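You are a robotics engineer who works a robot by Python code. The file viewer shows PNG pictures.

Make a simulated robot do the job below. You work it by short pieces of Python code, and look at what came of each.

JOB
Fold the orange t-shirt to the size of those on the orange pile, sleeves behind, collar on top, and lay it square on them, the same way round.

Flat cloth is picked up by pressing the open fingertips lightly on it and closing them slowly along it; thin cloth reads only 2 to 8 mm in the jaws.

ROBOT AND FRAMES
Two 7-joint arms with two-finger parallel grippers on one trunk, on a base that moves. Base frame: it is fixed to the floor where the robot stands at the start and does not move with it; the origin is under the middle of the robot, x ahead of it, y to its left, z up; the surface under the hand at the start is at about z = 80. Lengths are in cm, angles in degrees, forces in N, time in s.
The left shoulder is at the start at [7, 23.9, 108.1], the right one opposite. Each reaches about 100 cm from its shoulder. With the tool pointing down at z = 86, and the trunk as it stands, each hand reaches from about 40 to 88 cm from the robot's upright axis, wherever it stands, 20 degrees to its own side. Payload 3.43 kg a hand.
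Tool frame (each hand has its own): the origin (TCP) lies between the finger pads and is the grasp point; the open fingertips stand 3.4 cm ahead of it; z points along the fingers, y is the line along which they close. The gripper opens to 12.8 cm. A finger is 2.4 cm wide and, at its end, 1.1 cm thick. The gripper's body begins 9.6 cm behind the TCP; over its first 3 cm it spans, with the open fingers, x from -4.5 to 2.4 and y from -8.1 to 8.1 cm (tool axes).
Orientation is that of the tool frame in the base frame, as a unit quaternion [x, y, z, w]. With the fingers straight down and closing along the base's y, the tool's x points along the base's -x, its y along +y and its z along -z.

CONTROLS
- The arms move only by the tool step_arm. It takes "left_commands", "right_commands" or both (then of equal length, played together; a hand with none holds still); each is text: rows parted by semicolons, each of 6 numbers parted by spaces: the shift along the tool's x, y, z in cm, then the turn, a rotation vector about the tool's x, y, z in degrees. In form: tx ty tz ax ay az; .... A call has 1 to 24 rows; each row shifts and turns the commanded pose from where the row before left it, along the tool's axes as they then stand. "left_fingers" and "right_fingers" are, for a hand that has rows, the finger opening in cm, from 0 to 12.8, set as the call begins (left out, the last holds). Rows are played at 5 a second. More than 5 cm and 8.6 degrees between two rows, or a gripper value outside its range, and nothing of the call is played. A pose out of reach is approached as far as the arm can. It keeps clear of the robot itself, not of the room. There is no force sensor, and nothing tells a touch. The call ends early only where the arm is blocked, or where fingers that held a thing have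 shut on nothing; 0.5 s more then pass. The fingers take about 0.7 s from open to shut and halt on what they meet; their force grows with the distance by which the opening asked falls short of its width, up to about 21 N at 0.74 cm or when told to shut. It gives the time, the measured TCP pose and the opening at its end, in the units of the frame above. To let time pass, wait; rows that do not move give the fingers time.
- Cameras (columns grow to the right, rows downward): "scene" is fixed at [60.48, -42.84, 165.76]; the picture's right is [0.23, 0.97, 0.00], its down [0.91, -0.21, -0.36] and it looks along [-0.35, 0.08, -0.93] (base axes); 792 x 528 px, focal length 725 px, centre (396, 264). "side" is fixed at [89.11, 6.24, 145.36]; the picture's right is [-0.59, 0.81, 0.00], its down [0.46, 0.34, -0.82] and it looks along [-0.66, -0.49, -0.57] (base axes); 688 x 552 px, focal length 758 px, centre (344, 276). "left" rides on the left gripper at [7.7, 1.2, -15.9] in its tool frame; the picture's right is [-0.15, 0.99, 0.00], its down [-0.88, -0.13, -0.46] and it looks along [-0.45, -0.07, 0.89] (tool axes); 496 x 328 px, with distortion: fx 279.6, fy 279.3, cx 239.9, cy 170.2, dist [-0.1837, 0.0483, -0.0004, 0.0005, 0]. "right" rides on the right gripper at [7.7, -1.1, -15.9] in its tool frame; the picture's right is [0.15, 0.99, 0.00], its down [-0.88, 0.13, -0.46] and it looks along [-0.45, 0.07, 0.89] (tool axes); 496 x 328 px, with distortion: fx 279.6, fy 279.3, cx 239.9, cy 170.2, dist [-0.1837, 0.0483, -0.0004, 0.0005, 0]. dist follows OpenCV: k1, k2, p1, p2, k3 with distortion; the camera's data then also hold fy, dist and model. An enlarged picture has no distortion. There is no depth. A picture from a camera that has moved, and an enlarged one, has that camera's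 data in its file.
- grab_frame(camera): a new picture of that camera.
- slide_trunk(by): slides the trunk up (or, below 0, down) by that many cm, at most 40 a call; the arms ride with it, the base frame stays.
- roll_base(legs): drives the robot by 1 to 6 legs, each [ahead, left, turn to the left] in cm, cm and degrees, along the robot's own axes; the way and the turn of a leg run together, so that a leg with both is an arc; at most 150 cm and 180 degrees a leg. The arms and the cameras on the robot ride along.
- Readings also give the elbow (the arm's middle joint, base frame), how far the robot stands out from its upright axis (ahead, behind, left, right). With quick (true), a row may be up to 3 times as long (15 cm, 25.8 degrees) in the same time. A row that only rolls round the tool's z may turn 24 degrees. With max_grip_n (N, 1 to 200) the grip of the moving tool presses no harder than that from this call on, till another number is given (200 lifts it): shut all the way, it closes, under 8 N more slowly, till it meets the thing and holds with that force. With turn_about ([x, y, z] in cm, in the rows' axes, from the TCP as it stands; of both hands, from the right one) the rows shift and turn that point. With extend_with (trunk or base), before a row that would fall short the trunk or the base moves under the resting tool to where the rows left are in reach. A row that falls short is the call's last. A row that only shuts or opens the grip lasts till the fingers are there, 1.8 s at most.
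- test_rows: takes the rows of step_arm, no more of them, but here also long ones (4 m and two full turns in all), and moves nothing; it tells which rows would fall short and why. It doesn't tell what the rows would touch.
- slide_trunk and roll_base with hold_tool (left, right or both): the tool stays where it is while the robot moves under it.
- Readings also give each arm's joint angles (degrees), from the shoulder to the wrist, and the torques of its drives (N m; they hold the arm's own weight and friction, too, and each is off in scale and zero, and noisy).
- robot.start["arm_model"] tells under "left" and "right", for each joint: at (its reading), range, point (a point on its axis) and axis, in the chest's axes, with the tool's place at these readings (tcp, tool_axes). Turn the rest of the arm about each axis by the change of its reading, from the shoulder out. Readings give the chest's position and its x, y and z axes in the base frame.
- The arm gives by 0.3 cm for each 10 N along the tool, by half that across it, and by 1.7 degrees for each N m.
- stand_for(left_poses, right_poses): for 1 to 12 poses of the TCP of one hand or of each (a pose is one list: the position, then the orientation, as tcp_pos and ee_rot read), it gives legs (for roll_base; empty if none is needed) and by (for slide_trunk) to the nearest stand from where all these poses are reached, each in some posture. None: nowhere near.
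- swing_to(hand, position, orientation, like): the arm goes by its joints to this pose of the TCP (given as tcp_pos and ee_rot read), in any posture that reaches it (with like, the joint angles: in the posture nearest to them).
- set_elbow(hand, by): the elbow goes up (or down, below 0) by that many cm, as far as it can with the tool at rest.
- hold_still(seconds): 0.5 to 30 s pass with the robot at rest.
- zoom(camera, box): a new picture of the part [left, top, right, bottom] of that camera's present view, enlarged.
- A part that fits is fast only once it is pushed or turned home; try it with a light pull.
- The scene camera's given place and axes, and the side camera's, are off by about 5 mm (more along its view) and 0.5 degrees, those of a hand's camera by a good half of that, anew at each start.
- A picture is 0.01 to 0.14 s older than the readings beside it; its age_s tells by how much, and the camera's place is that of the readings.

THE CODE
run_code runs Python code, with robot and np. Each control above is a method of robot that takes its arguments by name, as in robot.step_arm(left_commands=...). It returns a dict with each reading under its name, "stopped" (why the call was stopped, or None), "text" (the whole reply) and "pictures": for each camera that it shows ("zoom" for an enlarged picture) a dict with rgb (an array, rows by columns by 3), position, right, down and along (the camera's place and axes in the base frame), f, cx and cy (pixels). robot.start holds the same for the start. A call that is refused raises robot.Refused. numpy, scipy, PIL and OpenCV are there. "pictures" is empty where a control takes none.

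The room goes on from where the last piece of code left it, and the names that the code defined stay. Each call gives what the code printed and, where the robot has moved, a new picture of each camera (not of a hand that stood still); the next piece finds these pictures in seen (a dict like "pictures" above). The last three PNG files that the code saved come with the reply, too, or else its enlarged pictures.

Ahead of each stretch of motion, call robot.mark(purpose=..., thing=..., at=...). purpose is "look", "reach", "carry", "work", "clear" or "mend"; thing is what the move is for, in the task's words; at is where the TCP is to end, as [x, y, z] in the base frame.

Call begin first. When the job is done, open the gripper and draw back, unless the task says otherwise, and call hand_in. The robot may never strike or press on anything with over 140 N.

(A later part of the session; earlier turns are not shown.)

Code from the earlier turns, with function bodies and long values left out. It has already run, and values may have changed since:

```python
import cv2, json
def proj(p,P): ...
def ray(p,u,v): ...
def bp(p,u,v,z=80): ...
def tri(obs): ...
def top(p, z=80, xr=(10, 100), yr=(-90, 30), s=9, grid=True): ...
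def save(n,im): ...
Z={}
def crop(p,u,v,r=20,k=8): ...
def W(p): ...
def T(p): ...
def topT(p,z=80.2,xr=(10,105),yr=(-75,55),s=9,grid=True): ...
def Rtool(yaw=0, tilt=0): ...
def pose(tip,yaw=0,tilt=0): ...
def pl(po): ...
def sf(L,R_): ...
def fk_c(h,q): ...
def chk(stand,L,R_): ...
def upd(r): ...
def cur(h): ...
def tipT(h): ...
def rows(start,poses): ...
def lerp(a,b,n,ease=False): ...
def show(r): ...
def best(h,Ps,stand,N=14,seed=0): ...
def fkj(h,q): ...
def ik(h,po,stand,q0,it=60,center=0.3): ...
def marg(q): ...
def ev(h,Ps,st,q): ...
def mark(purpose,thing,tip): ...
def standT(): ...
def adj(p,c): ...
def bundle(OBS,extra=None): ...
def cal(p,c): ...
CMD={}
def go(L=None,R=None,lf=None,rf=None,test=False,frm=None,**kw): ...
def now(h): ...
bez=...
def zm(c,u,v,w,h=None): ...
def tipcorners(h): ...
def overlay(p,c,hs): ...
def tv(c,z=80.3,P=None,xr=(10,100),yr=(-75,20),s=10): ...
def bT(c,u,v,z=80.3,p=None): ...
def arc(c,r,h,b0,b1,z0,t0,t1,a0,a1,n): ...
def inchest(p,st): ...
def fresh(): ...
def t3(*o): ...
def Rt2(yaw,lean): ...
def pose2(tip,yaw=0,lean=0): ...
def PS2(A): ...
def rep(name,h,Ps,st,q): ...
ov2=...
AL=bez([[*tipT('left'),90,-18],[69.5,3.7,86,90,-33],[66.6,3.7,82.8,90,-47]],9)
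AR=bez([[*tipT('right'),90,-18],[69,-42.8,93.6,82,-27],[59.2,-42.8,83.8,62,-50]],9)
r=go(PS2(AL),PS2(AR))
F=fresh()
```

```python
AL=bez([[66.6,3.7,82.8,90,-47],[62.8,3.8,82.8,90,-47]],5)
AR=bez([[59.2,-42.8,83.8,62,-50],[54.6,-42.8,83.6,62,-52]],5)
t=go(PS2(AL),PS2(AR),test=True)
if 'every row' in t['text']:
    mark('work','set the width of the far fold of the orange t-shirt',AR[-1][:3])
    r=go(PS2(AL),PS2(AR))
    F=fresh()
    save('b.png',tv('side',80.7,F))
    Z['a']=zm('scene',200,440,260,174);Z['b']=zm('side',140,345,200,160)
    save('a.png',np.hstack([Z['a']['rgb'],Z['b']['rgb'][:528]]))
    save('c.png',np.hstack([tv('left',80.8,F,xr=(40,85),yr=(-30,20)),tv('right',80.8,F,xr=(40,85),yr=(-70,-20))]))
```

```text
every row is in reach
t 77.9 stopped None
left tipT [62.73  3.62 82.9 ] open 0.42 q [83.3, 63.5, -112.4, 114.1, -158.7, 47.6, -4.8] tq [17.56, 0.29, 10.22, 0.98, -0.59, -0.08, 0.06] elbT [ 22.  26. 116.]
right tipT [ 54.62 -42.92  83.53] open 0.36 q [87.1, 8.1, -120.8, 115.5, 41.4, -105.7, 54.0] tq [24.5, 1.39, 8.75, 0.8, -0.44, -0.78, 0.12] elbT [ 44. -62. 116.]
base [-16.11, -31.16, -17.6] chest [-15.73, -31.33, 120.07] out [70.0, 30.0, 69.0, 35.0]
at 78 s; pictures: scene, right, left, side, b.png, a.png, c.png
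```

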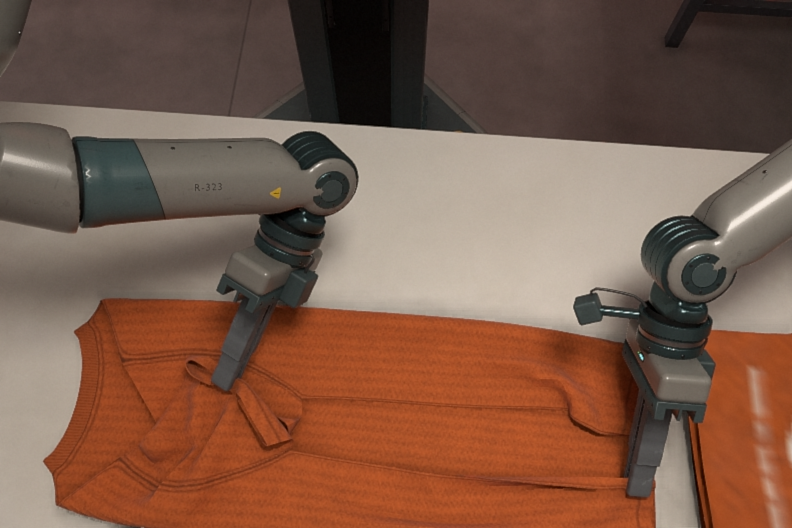

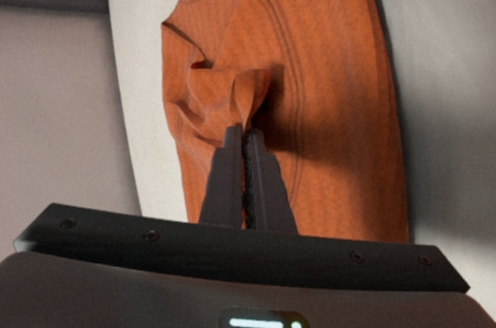

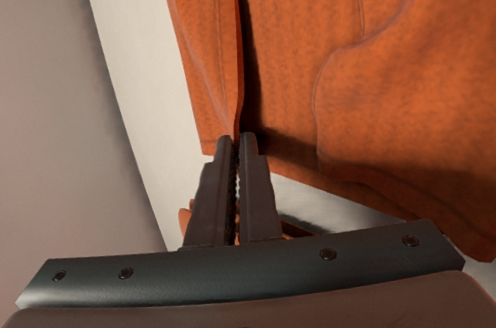

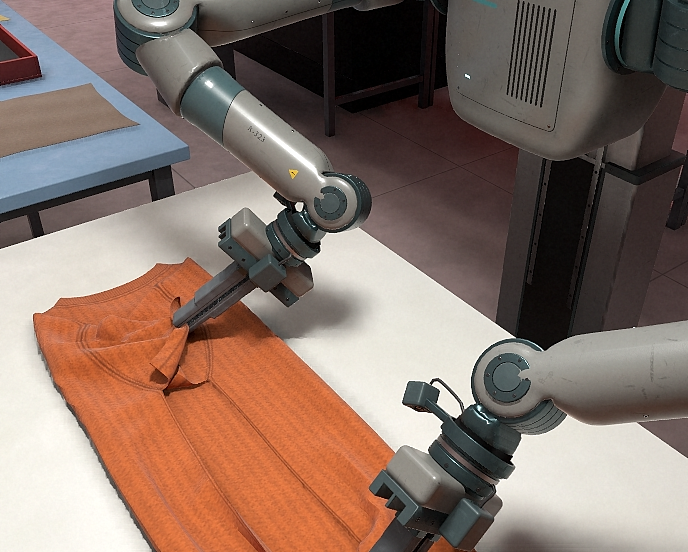

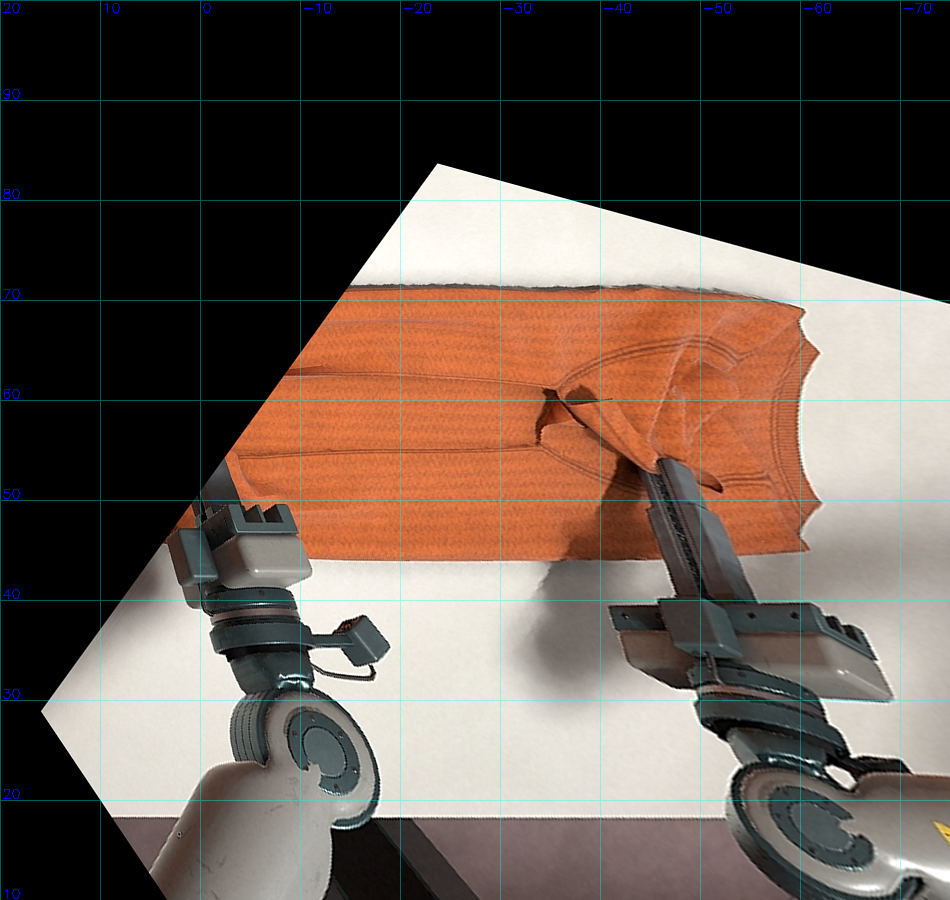

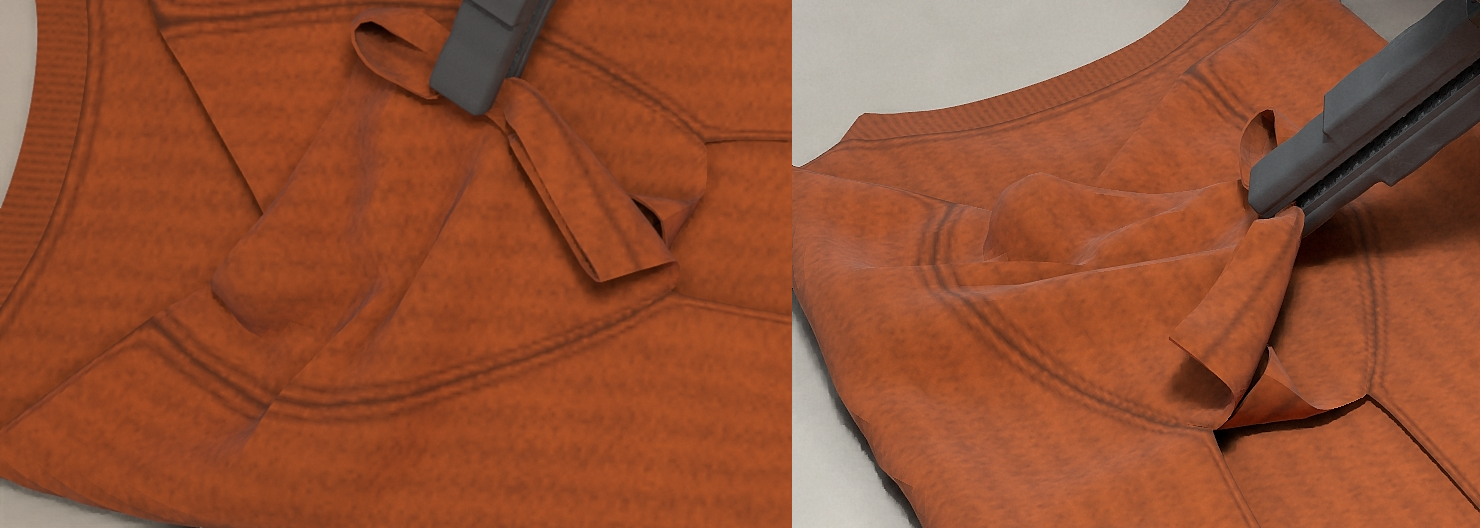

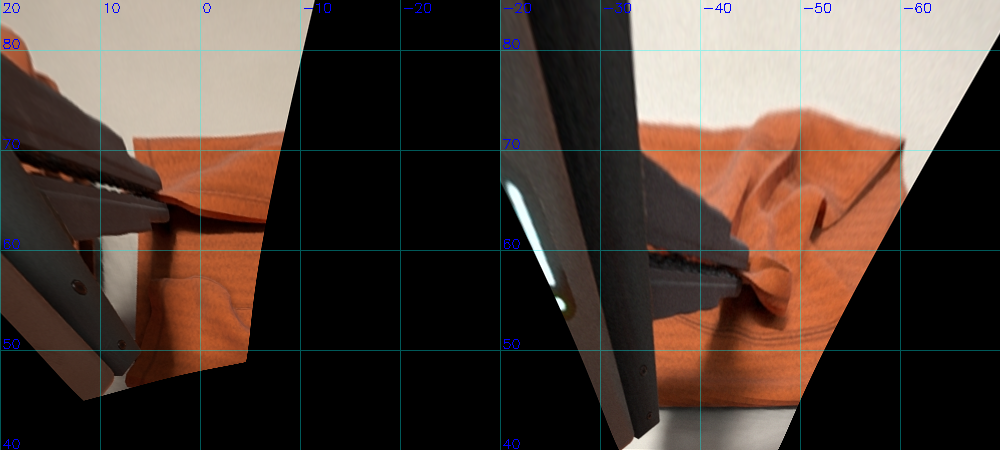

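```python
mark('work','lay the far sleeve of the orange t-shirt flat',(53.6,-42.2,83.3))
r=go([pose2((62.6,3.8,82.7),90,-47),pose2((62.4,3.8,82.6),90,-47)],[pose2((54.1,-42.5,83.4),62,-52),pose2((53.6,-42.2,83.3),62,-52)])
AL=np.vstack([[[62.4,3.8,82.6,90,-47]],bez([[62.4,3.8,82.6,90,-47],[58,3.8,85,90,-44],[54,1,89,80,-35],[50,-6,95,55,-22]],10)])
AR=np.vstack([[[53.6,-42.2,83.3,62,-52]],bez([[53.6,-42.2,83.3,62,-52],[48.5,-40,83.8,62,-48],[46,-42,89,55,-36],[50,-52,96,35,-20]],10)])
t=go(PS2(AL),PS2(AR),test=True)
if 'every row' in t['text']:
    mark('clear','far flap of the orange t-shirt',AR[-1][:3])
    r=go(PS2(AL),PS2(AR),2.4,2.4)
    F=fresh()
    save('b.png',tv('scene',80.8,F))
    Z['a']=zm('scene',200,420,300,200);Z['b']=zm('side',150,345,240,192)
    save('a.png',np.hstack([Z['a']['rgb'],Z['b']['rgb'][:528]]))
```

```text
t 78.7 stopped None
left tipT [62.31  3.61 82.7 ] open 0.42 q [82.8, 63.8, -112.4, 114.6, -159.4, 47.8, -4.5] tq [17.28, 0.56, 10.15, 1.05, -0.64, 0.1, 0.15] elbT [ 22.  26. 116.]
right tipT [ 53.59 -42.4   83.25] open 0.36 q [86.3, 7.3, -120.6, 116.2, 41.5, -107.2, 55.1] tq [24.06, 0.22, 8.77, 0.59, -0.37, -0.85, 0.22] elbT [ 44. -61. 116.]
base [-16.11, -31.16, -17.6] chest [-15.73, -31.31, 120.07] out [69.0, 30.0, 69.0, 35.0]
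every row is in reach
t 81.7 stopped None
left tipT [49.89 -6.28 95.11] open 2.43 q [113.1, 62.8, -118.5, 125.9, -96.8, 58.3, -61.4] tq [17.29, -7.65, 10.13, -1.24, -0.16, -0.27, 0.05] elbT [ 22.  26. 127.]
right tipT [ 49.93 -52.23  95.95] open 2.37 q [104.1, 30.5, -105.3, 119.3, 84.6, -92.9, 52.9] tq [24.78, 0.2, 9.94, -2.09, -0.12, -0.32, 0.18] elbT [ 39. -77. 129.]
base [-16.11, -31.16, -17.5] chest [-15.79, -31.45, 120.04] out [58.0, 30.0, 69.0, 50.0]
at 82 s; pictures: scene, right, left, side, b.png, a.png
```

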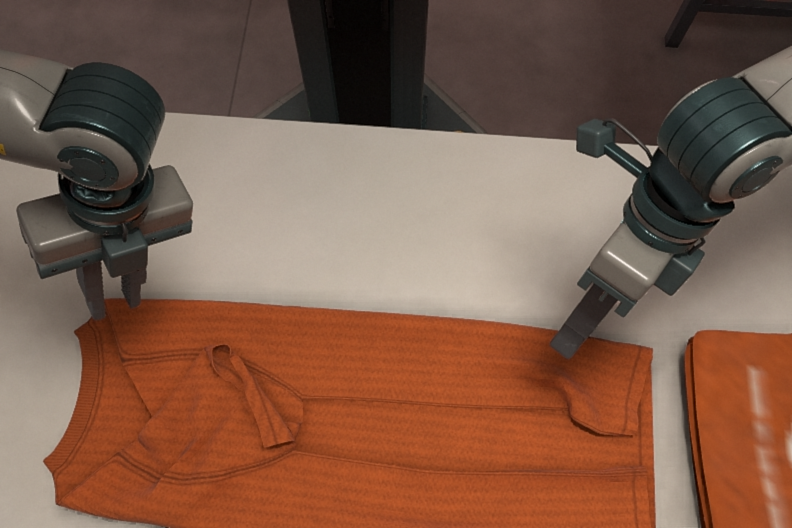

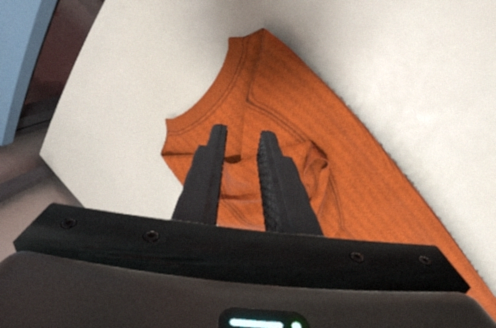

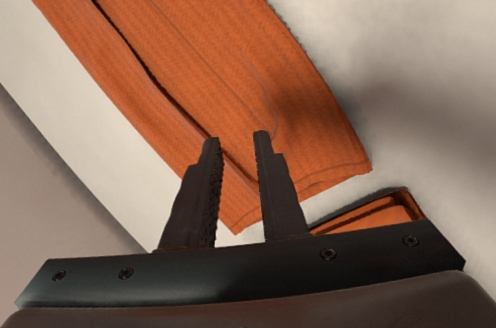

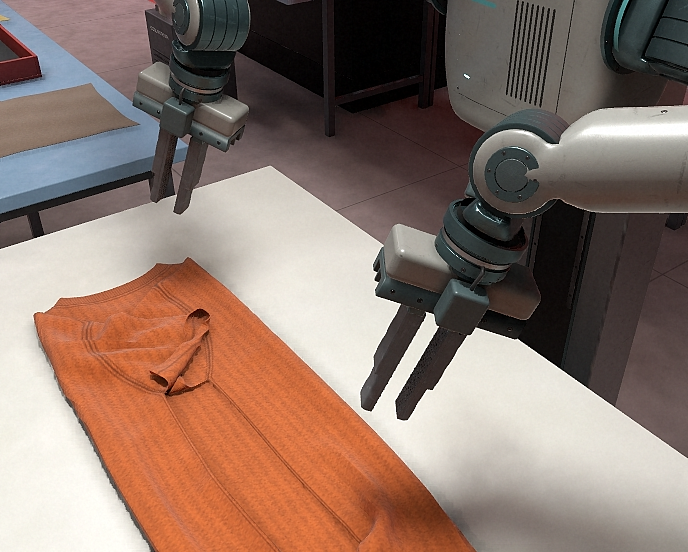

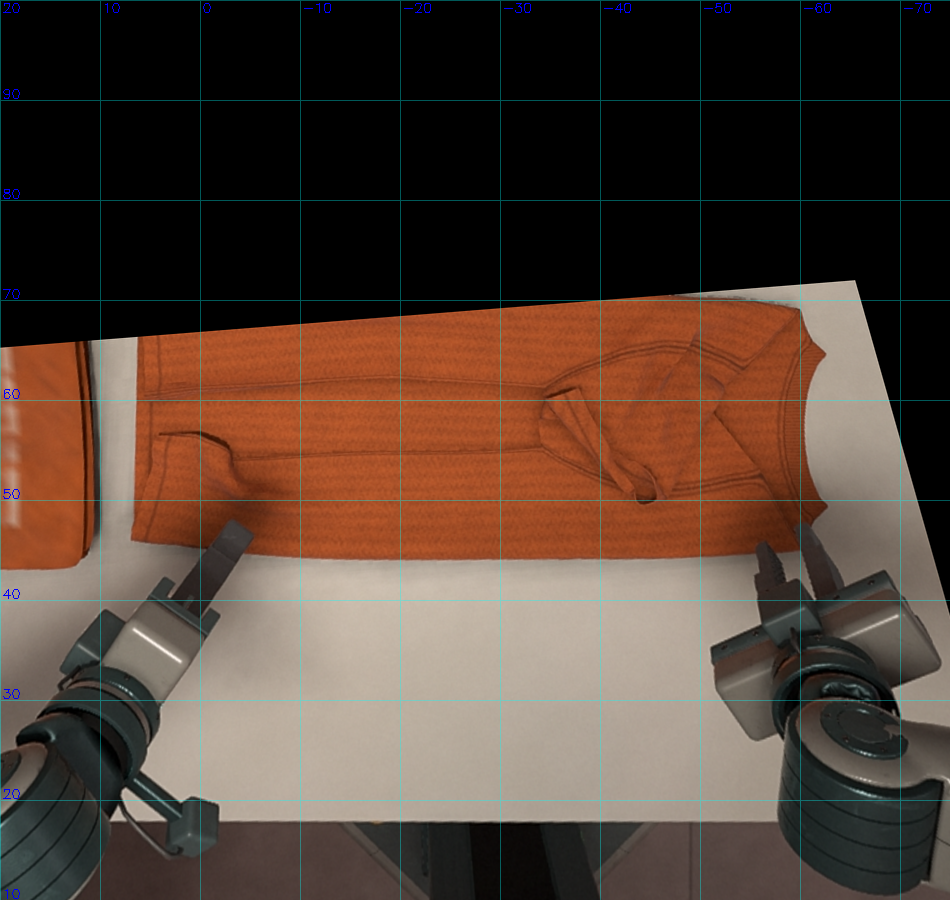

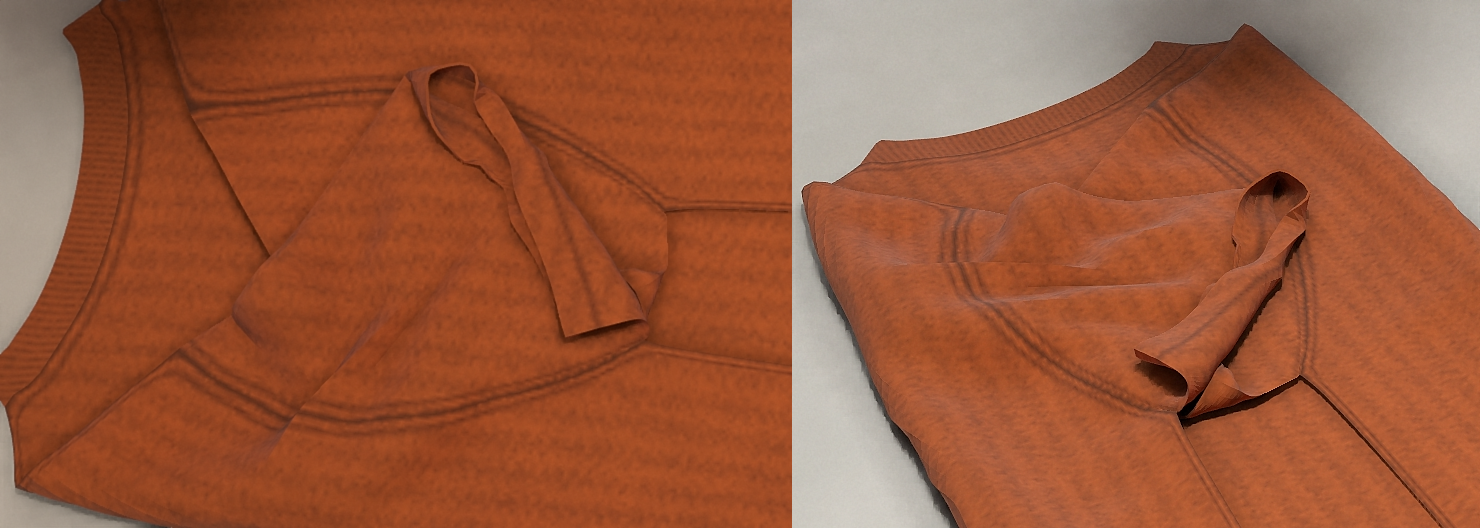

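```python
Z['a']=zm('scene',100,320,90,60);Z['b']=zm('scene',70,485,90,60)
save('a.png',np.vstack([Z['a']['rgb'],Z['b']['rgb']]))
save('c.png',np.hstack([topT(cal(seen[c],c),80.5,(40,75),(-68,-48),20) for c in('scene','side','right')]))
print('hem',bT('scene',652,348,80.6),bT('scene',654,450,80.4),bT('scene',655,520,80.6),bT('left',233,235,80.6),bT('left',372,170,80.6))
AL=bez([[50,-6,95,55,-22],[44,-25,101,25,-8],[46.6,-58,94,0,3],[46.6,-59.2,82.3,0,3]],17)
AR=bez([[50,-52,96,35,-20],[60,-58,98,12,-6],[67.6,-59.2,92,0,3],[67.6,-59.2,82.3,0,3]],17)
t=go(PS2(AL),PS2(AR),test=True)
```

```text
hem [46.02  7.05 80.6 ] [58.01  6.75 80.4 ] [65.63  6.4  80.6 ] [71.35  6.33 80.6 ] [46.55  7.1  80.6 ]
every row is in reach
at 82 s; pictures: scene, side, a.png, c.png
```

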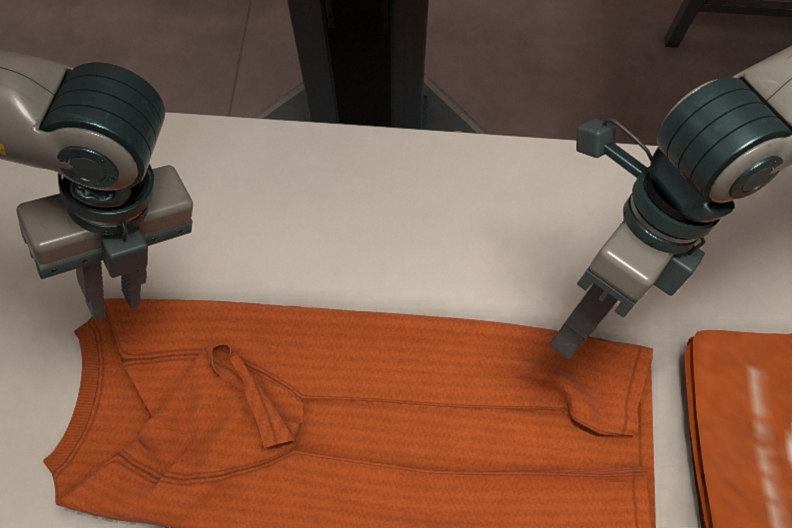

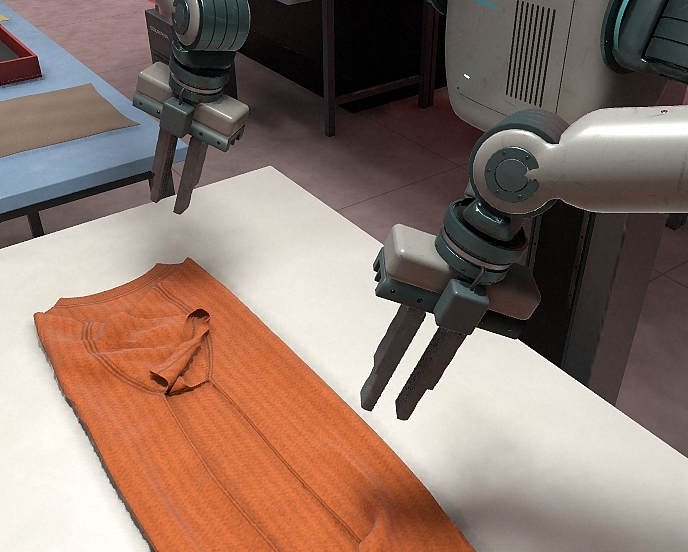

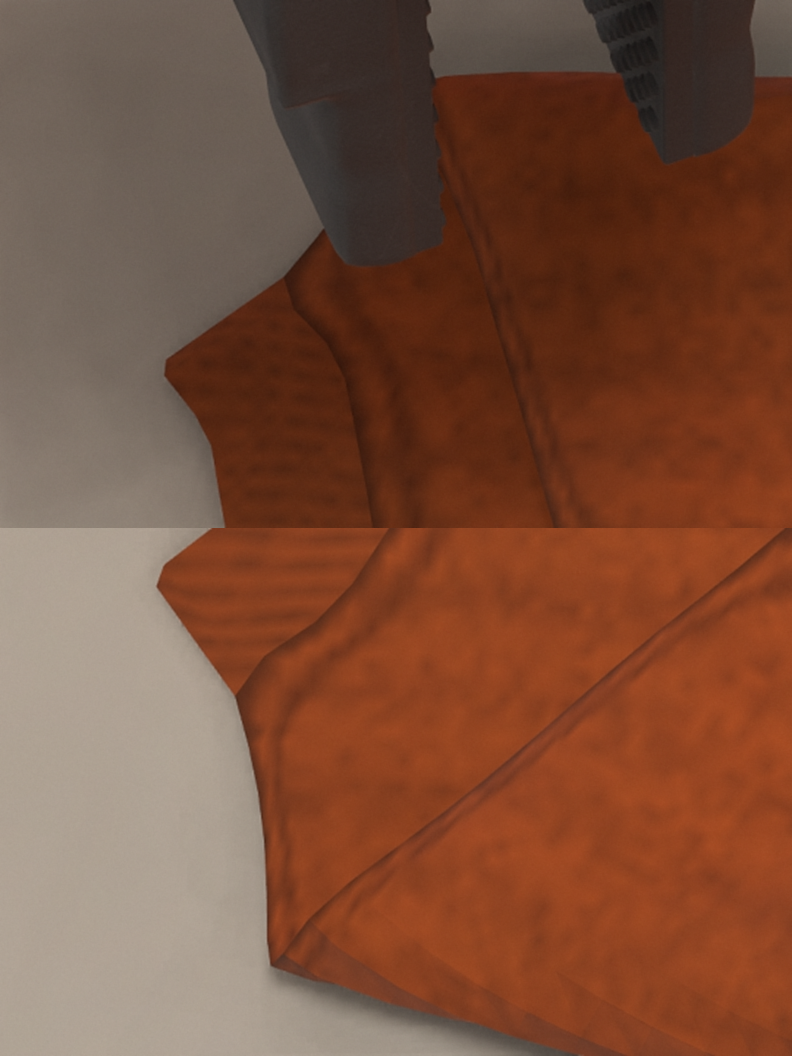

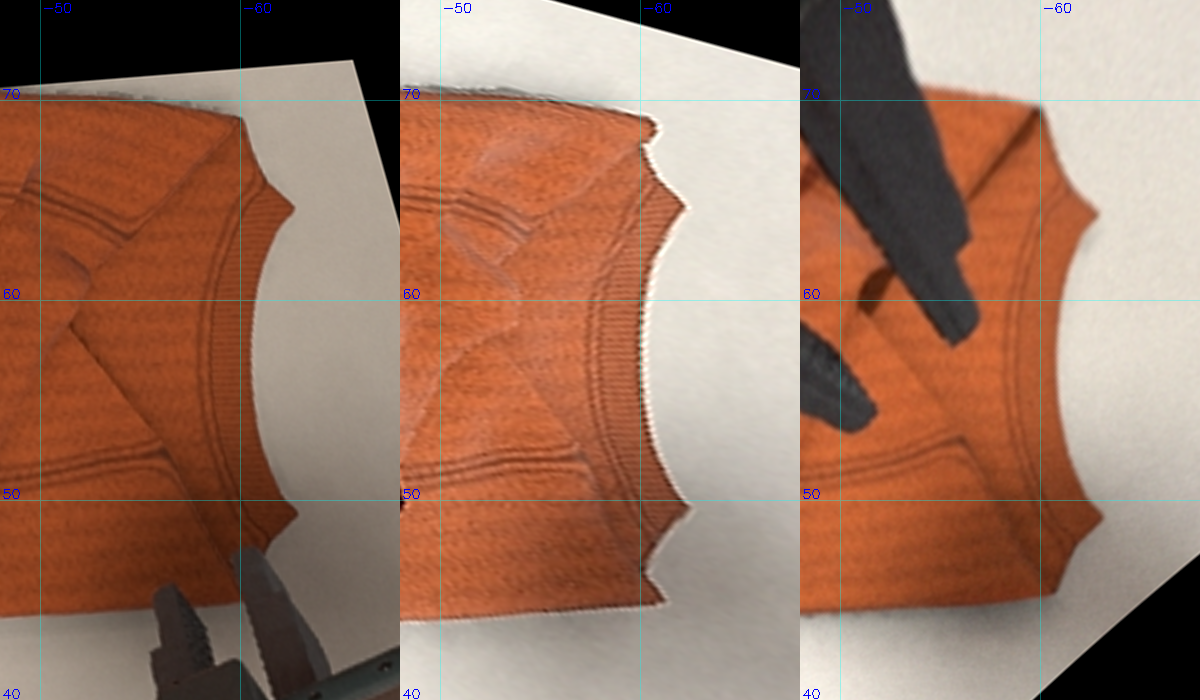

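```python
AL=bez([[50,-6,95,55,-22],[44,-25,99,25,-8],[46.6,-58,93,0,3],[46.6,-59.1,82.6,0,3]],17)
AR=bez([[50,-52,96,35,-20],[62,-58,96,12,-6],[67.9,-58.7,91,0,3],[67.9,-58.7,82.6,0,3]],12);AR=np.vstack([AR]+[AR[-1:]]*5)
AR=bez([[50,-52,96,35,-20],[64,-58,97,10,-5],[67.9,-58.7,93,0,3],[67.9,-58.7,82.6,0,3]],17,ease=False)
print(np.linalg.norm(AL[:,:2]-AR[:,:2],axis=1).round(0))
t=go(PS2(AL),PS2(AR),test=True)
if 'every row' in t['text']:
    mark('reach','shoulders of the orange t-shirt',AR[-1][:3])
    r=go(PS2(AL),PS2(AR),5.0,5.0)
    Z['c']=zm('left',240,135,180,120);Z['d']=zm('right',240,135,180,120)
    save('c.png',cv2.resize(np.hstack([ov2(Z['c'],'left',80.5),ov2(Z['d'],'right',80.5)]),None,fx=1.5,fy=1.5))
```

```text
[45. 43. 41. 39. 37. 34. 32. 29. 27. 25. 24. 23. 22. 21. 21. 21. 21.]
every row is in reach
t 86.3 stopped None
left tipT [ 46.49 -59.3   82.58] open 5.01 q [93.1, -21.7, -112.7, 66.4, -77.8, 72.5, -94.9] tq [23.89, -0.61, 9.0, -1.86, -0.11, 0.05, 0.12] elbT [ 40. -29. 121.]
right tipT [ 67.85 -58.94  82.48] open 4.98 q [86.9, 31.6, -101.5, 69.9, 94.2, -74.6, 38.4] tq [30.15, 0.9, 9.78, -1.37, 0.07, -0.1, 0.23] elbT [ 40. -78. 118.]
base [-16.11, -31.16, -17.6] chest [-15.77, -31.77, 120.12] out [79.0, 30.0, 32.0, 52.0]
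at 86 s; pictures: scene, right, left, side, c.png
```

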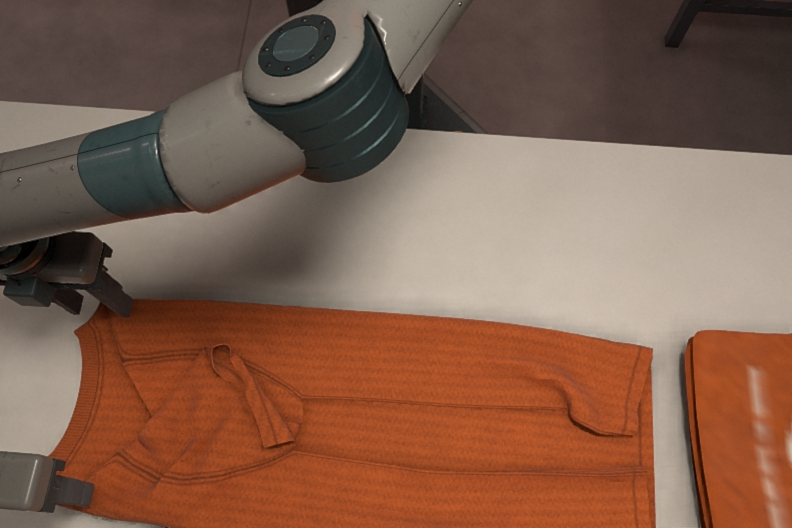

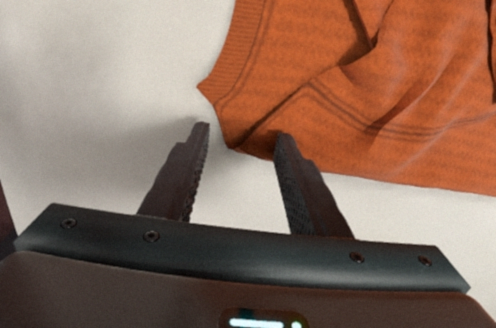

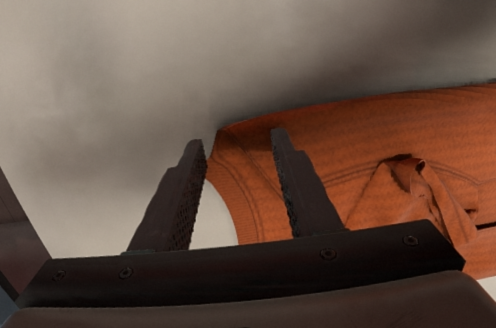

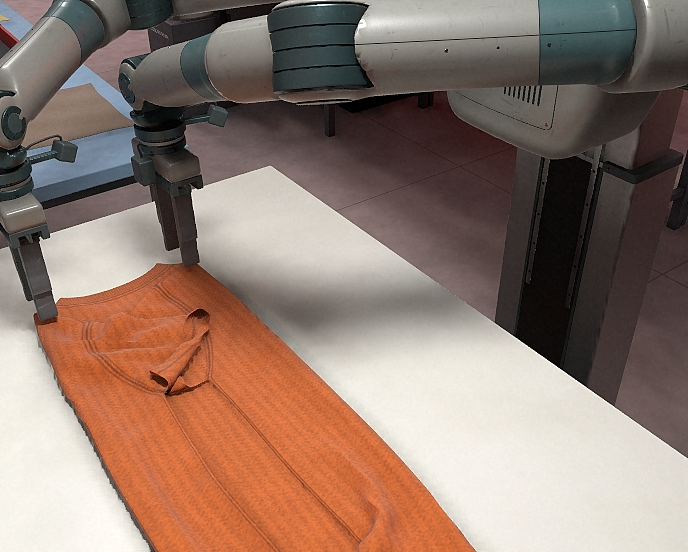

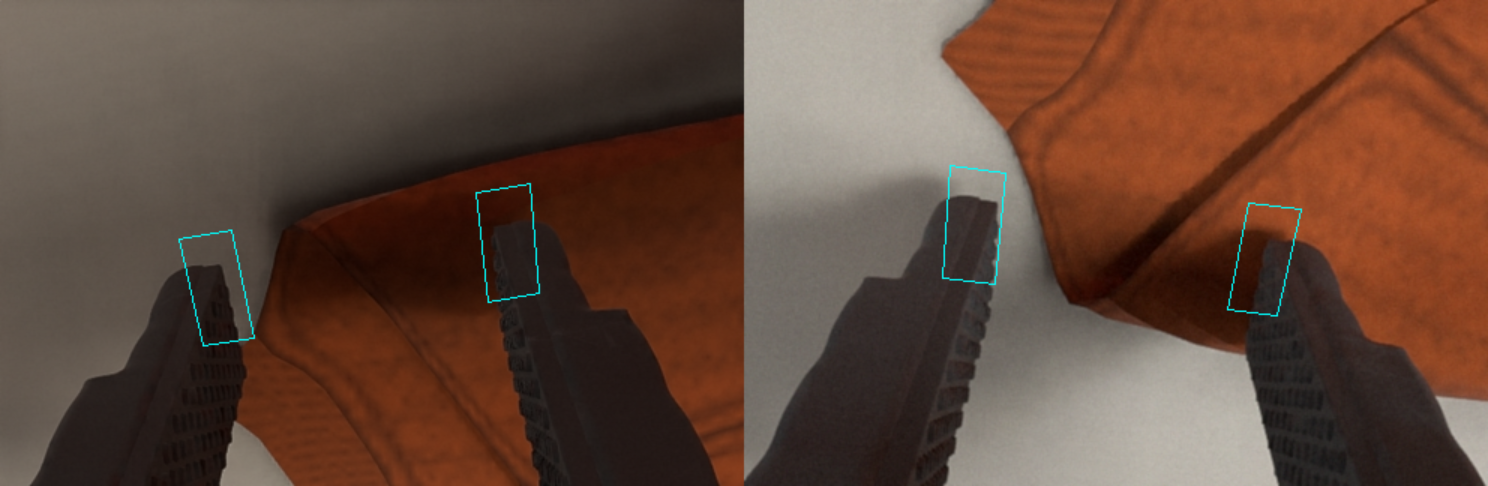

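```python
L=[pose2((46.6,-59.1,z),0,3) for z in(81.3,80.45,80.08)];R_=[pose2((67.9,-58.5,z),0,3) for z in(81.3,80.45,80.08)]
t=go(L,R_,test=True)
if 'every row' in t['text']:
    mark('reach','shoulders of the orange t-shirt',(67.9,-58.5,80.08))
    r=go(L,R_)
    mark('work','pinch the shoulders of the orange t-shirt',(67.9,-58.5,80.08))
    r=go([CMD['left']]*3,[CMD['right']]*3,0,0,max_grip_n=7.5)
    Z['c']=zm('left',240,135,150,100);Z['d']=zm('right',240,135,150,100)
    save('c.png',cv2.resize(np.hstack([Z['c']['rgb'],Z['d']['rgb']]),None,fx=1.5,fy=1.5))
    F=fresh();save('b.png',tv('scene',80.6,F))
```

```text
every row is in reach
t 87.3 stopped None
left tipT [ 46.51 -59.28  80.3 ] open 5.01 q [90.7, -22.3, -114.2, 64.8, -79.0, 71.4, -95.3] tq [21.21, -2.03, 7.56, -1.72, 0.01, 0.31, 0.08] elbT [ 40. -30. 119.]
right tipT [ 67.91 -58.68  80.37] open 4.98 q [84.8, 30.9, -101.3, 68.5, 93.2, -73.0, 37.9] tq [25.79, 1.62, 7.88, -0.64, 0.01, -0.09, 0.16] elbT [ 40. -78. 116.]
base [-16.11, -31.16, -17.6] chest [-15.88, -31.72, 120.15] out [79.0, 30.0, 32.0, 52.0]
t 92.5 stopped None
left tipT [ 46.57 -59.22  80.39] open 1.17 q [90.8, -22.1, -114.0, 65.0, -79.3, 71.3, -95.4] tq [20.37, -2.4, 7.19, -0.87, 0.29, -0.16, 0.15] elbT [ 40. -29. 119.]
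right tipT [ 67.93 -58.55  80.45] open 0.51 q [84.7, 30.9, -100.9, 68.5, 93.1, -73.2, 37.8] tq [25.15, 2.53, 6.52, -1.56, -0.41, -0.26, 0.22] elbT [ 40. -78. 116.]
base [-16.11, -31.16, -17.5] chest [-15.87, -31.65, 120.13] out [79.0, 30.0, 32.0, 51.0]
at 93 s; pictures: scene, right, left, side, c.png, b.png
```

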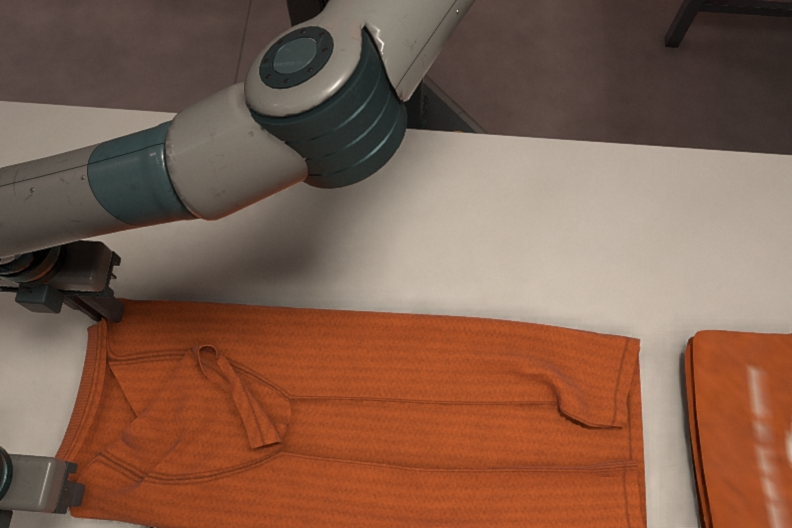

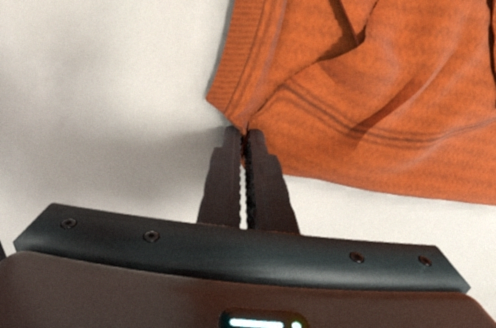

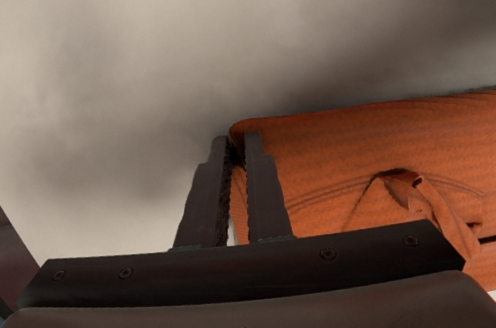

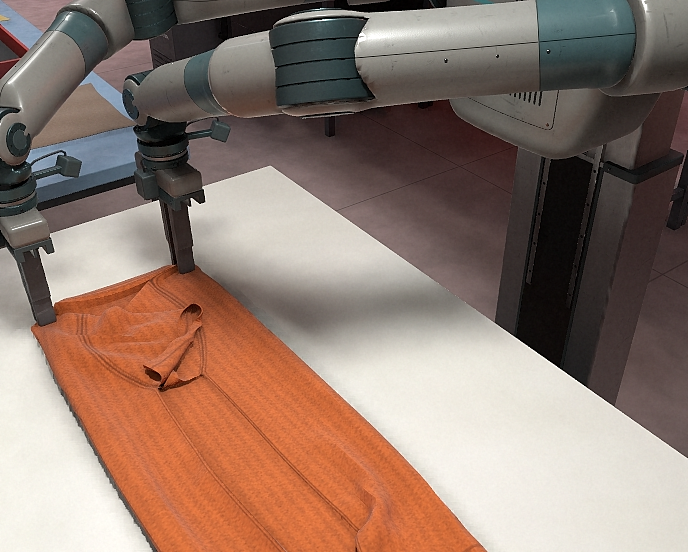

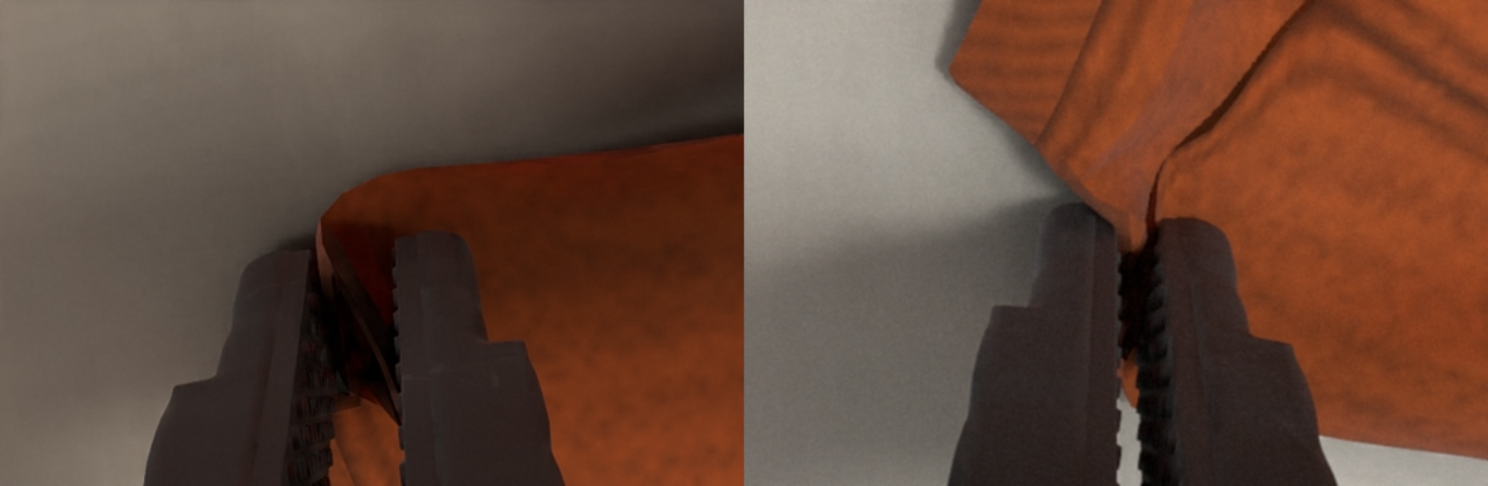

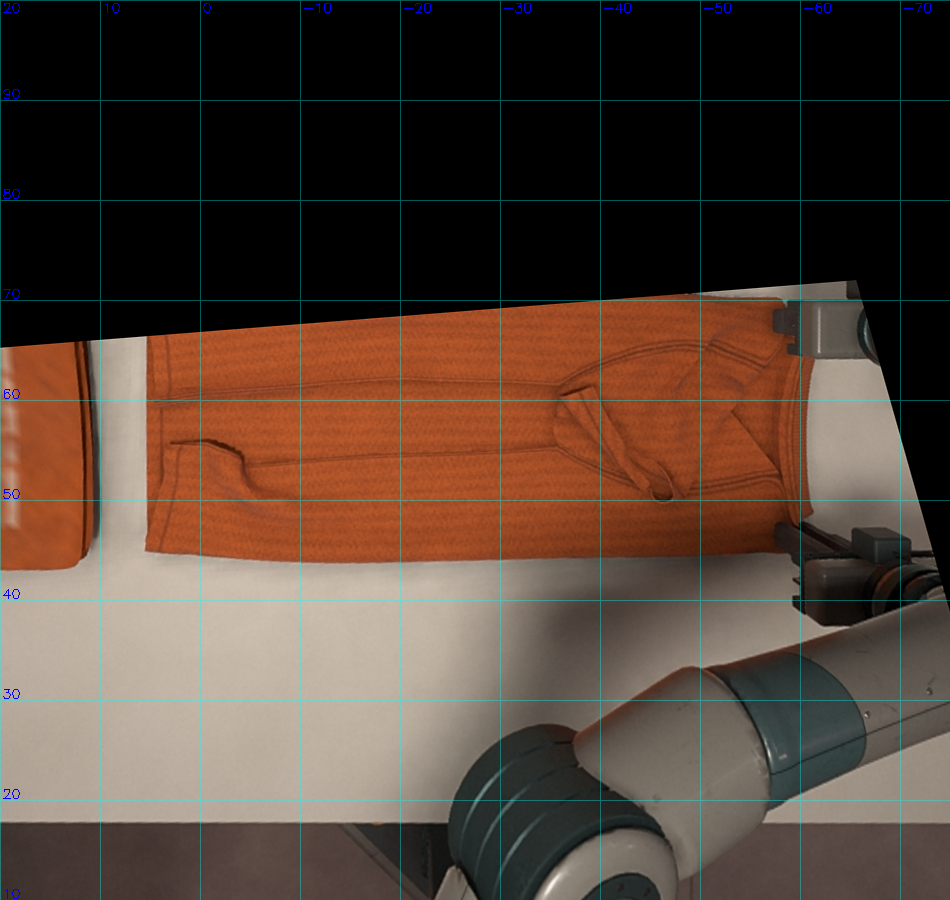

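```python
def both(pts,n,aL=46.6,aR=67.9,dL=-0.3,dR=0.3,ease=True):
    A=bez([[0,b,z,0,l] for b,z,l in pts],n,ease)
    AL=A.copy();AR=A.copy();AL[:,0]=aL;AR[:,0]=aR;AL[:,1]+=dL;AR[:,1]+=dR
    return AL,AR
AL,AR=both([(-58.8,80.08,3),(-59.5,93,3),(-54,105,-2),(-35,107,-10)],16)
print(AL[:,1:3].round(1).T)
t=go(PS2(AL),PS2(AR),test=True)
if 'every row' in t['text']:
    mark('work','grip the shoulders of the orange t-shirt',(67.9,-58.5,80.08))
    r=go([CMD['left']],[CMD['right']],0,0,max_grip_n=18)
    mark('work','fold the collar half of the orange t-shirt over the hem half',AR[-1][:3])
    r=go(PS2(AL),PS2(AR))
    F=fresh();save('b.png',tv('scene',80.6,F))
```

```text
[[-59.2 -59.1 -58.9 -58.4 -57.6 -56.5 -54.9 -53.  -50.8 -48.4 -45.9 -43.5
  -41.1 -38.9 -36.9 -35.3]
 [ 81.9  84.1  86.6  89.2  91.9  94.6  97.2  99.5 101.4 103.1 104.3 105.3
  106.  106.5 106.8 107. ]]
every row is in reach
t 93.7 stopped None
left tipT [ 46.6  -59.24  80.45] open 0.63 q [90.8, -22.2, -113.9, 64.7, -79.1, 71.6, -95.9] tq [20.34, -3.1, 7.18, -0.71, 0.28, -0.07, 0.11] elbT [ 40. -30. 119.]
right tipT [ 67.91 -58.54  80.46] open 0.45 q [84.7, 30.7, -100.9, 68.2, 93.2, -73.5, 37.7] tq [24.87, 1.92, 6.55, -1.29, -0.25, -0.25, 0.19] elbT [ 40. -78. 116.]
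base [-16.11, -31.16, -17.6] chest [-15.87, -31.66, 120.13] out [79.0, 30.0, 32.0, 51.0]
t 98.3 stopped None
left tipT [ 46.5  -35.46 107.06] open 0.54 q [112.6, 21.5, -96.9, 107.6, -68.7, 75.7, -96.8] tq [23.7, -2.28, 10.55, -2.53, 0.05, -0.28, 0.11] elbT [ 39.   2. 136.]
right tipT [ 67.93 -34.9  106.97] open 0.42 q [105.4, -2.2, -99.4, 46.9, 100.9, -100.4, 48.2] tq [31.38, 2.97, 7.19, -2.99, -0.19, -0.17, 0.15] elbT [ 43. -54. 131.]
base [-16.11, -31.16, -17.6] chest [-15.65, -31.49, 120.12] out [79.0, 30.0, 43.0, 30.0]
at 98 s; pictures: scene, right, left, side, b.png
```

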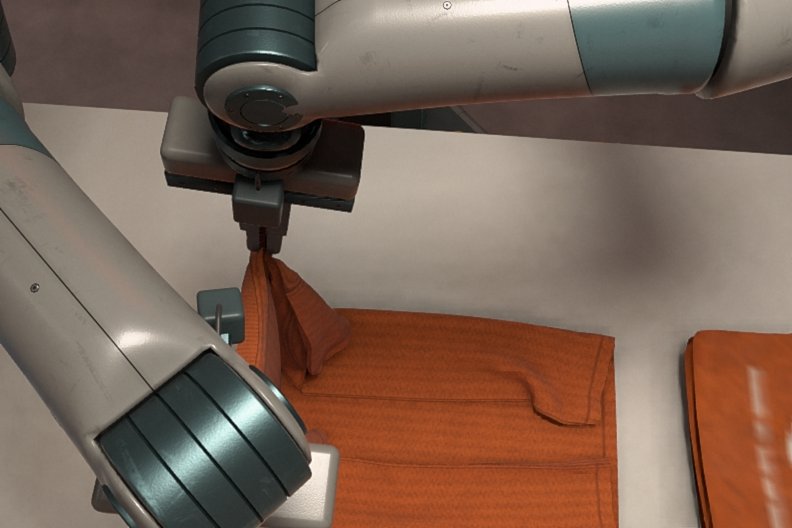

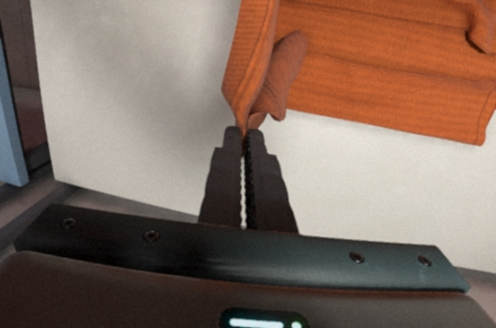

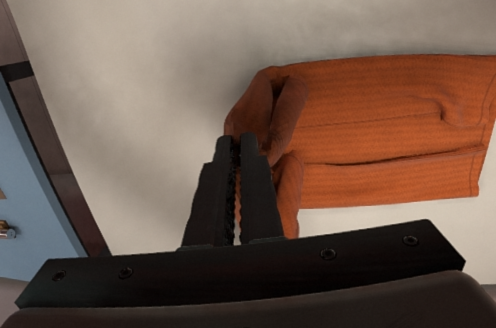

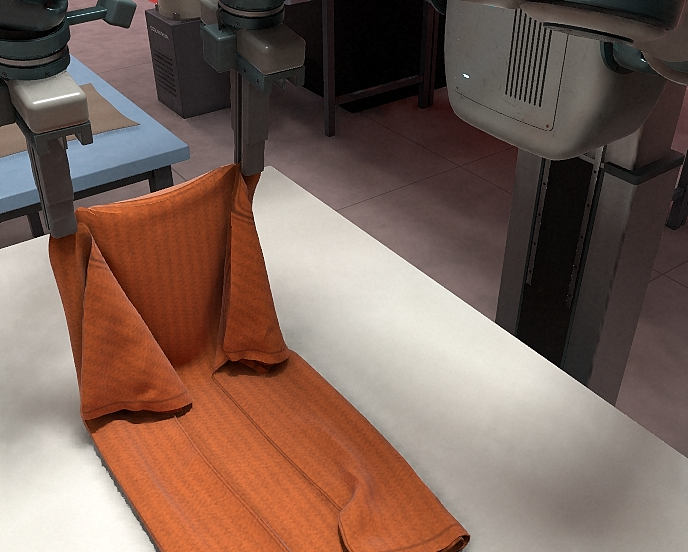

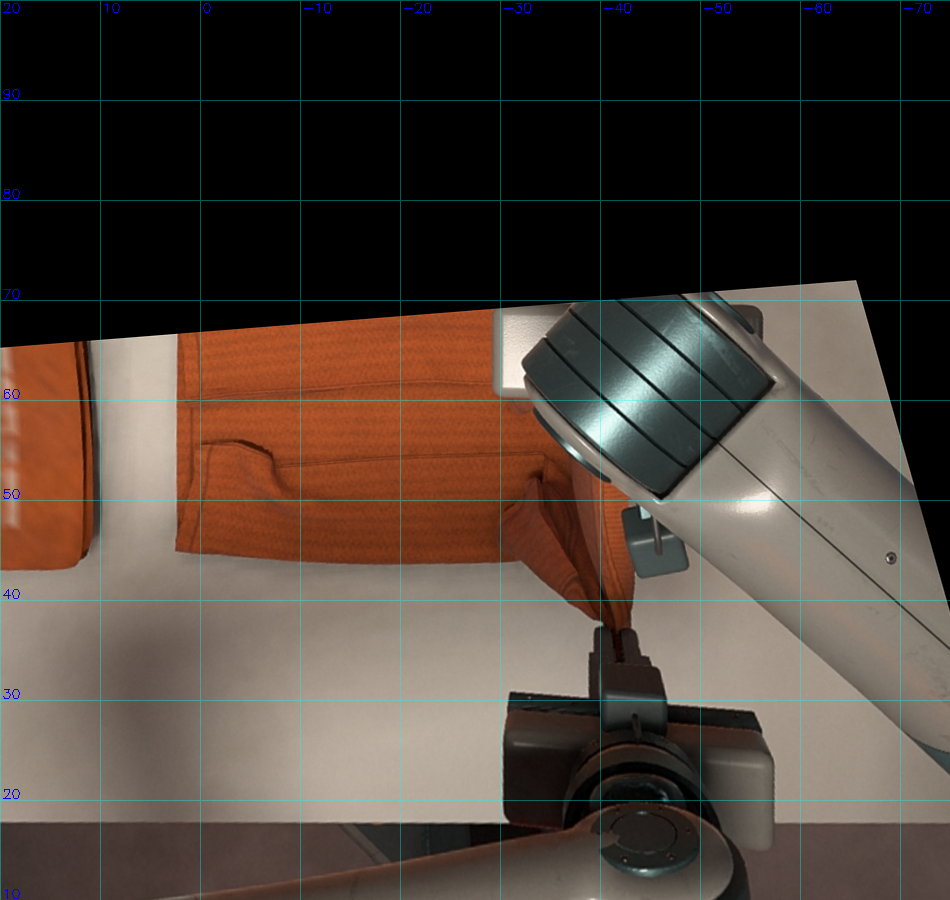

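```python
Z['a']=zm('side',180,300,350,280);Z['c']=zm('left',290,130,210,140);Z['d']=zm('right',280,75,210,140);Z['e']=zm('scene',300,330,240,160)
save('a.png',Z['a']['rgb']);save('b.png',Z['e']['rgb'])
save('c.png',cv2.resize(np.hstack([Z['c']['rgb'],Z['d']['rgb']]),None,fx=1.5,fy=1.5))
```

```text
at 100 s; pictures: a.png, b.png, c.png
```

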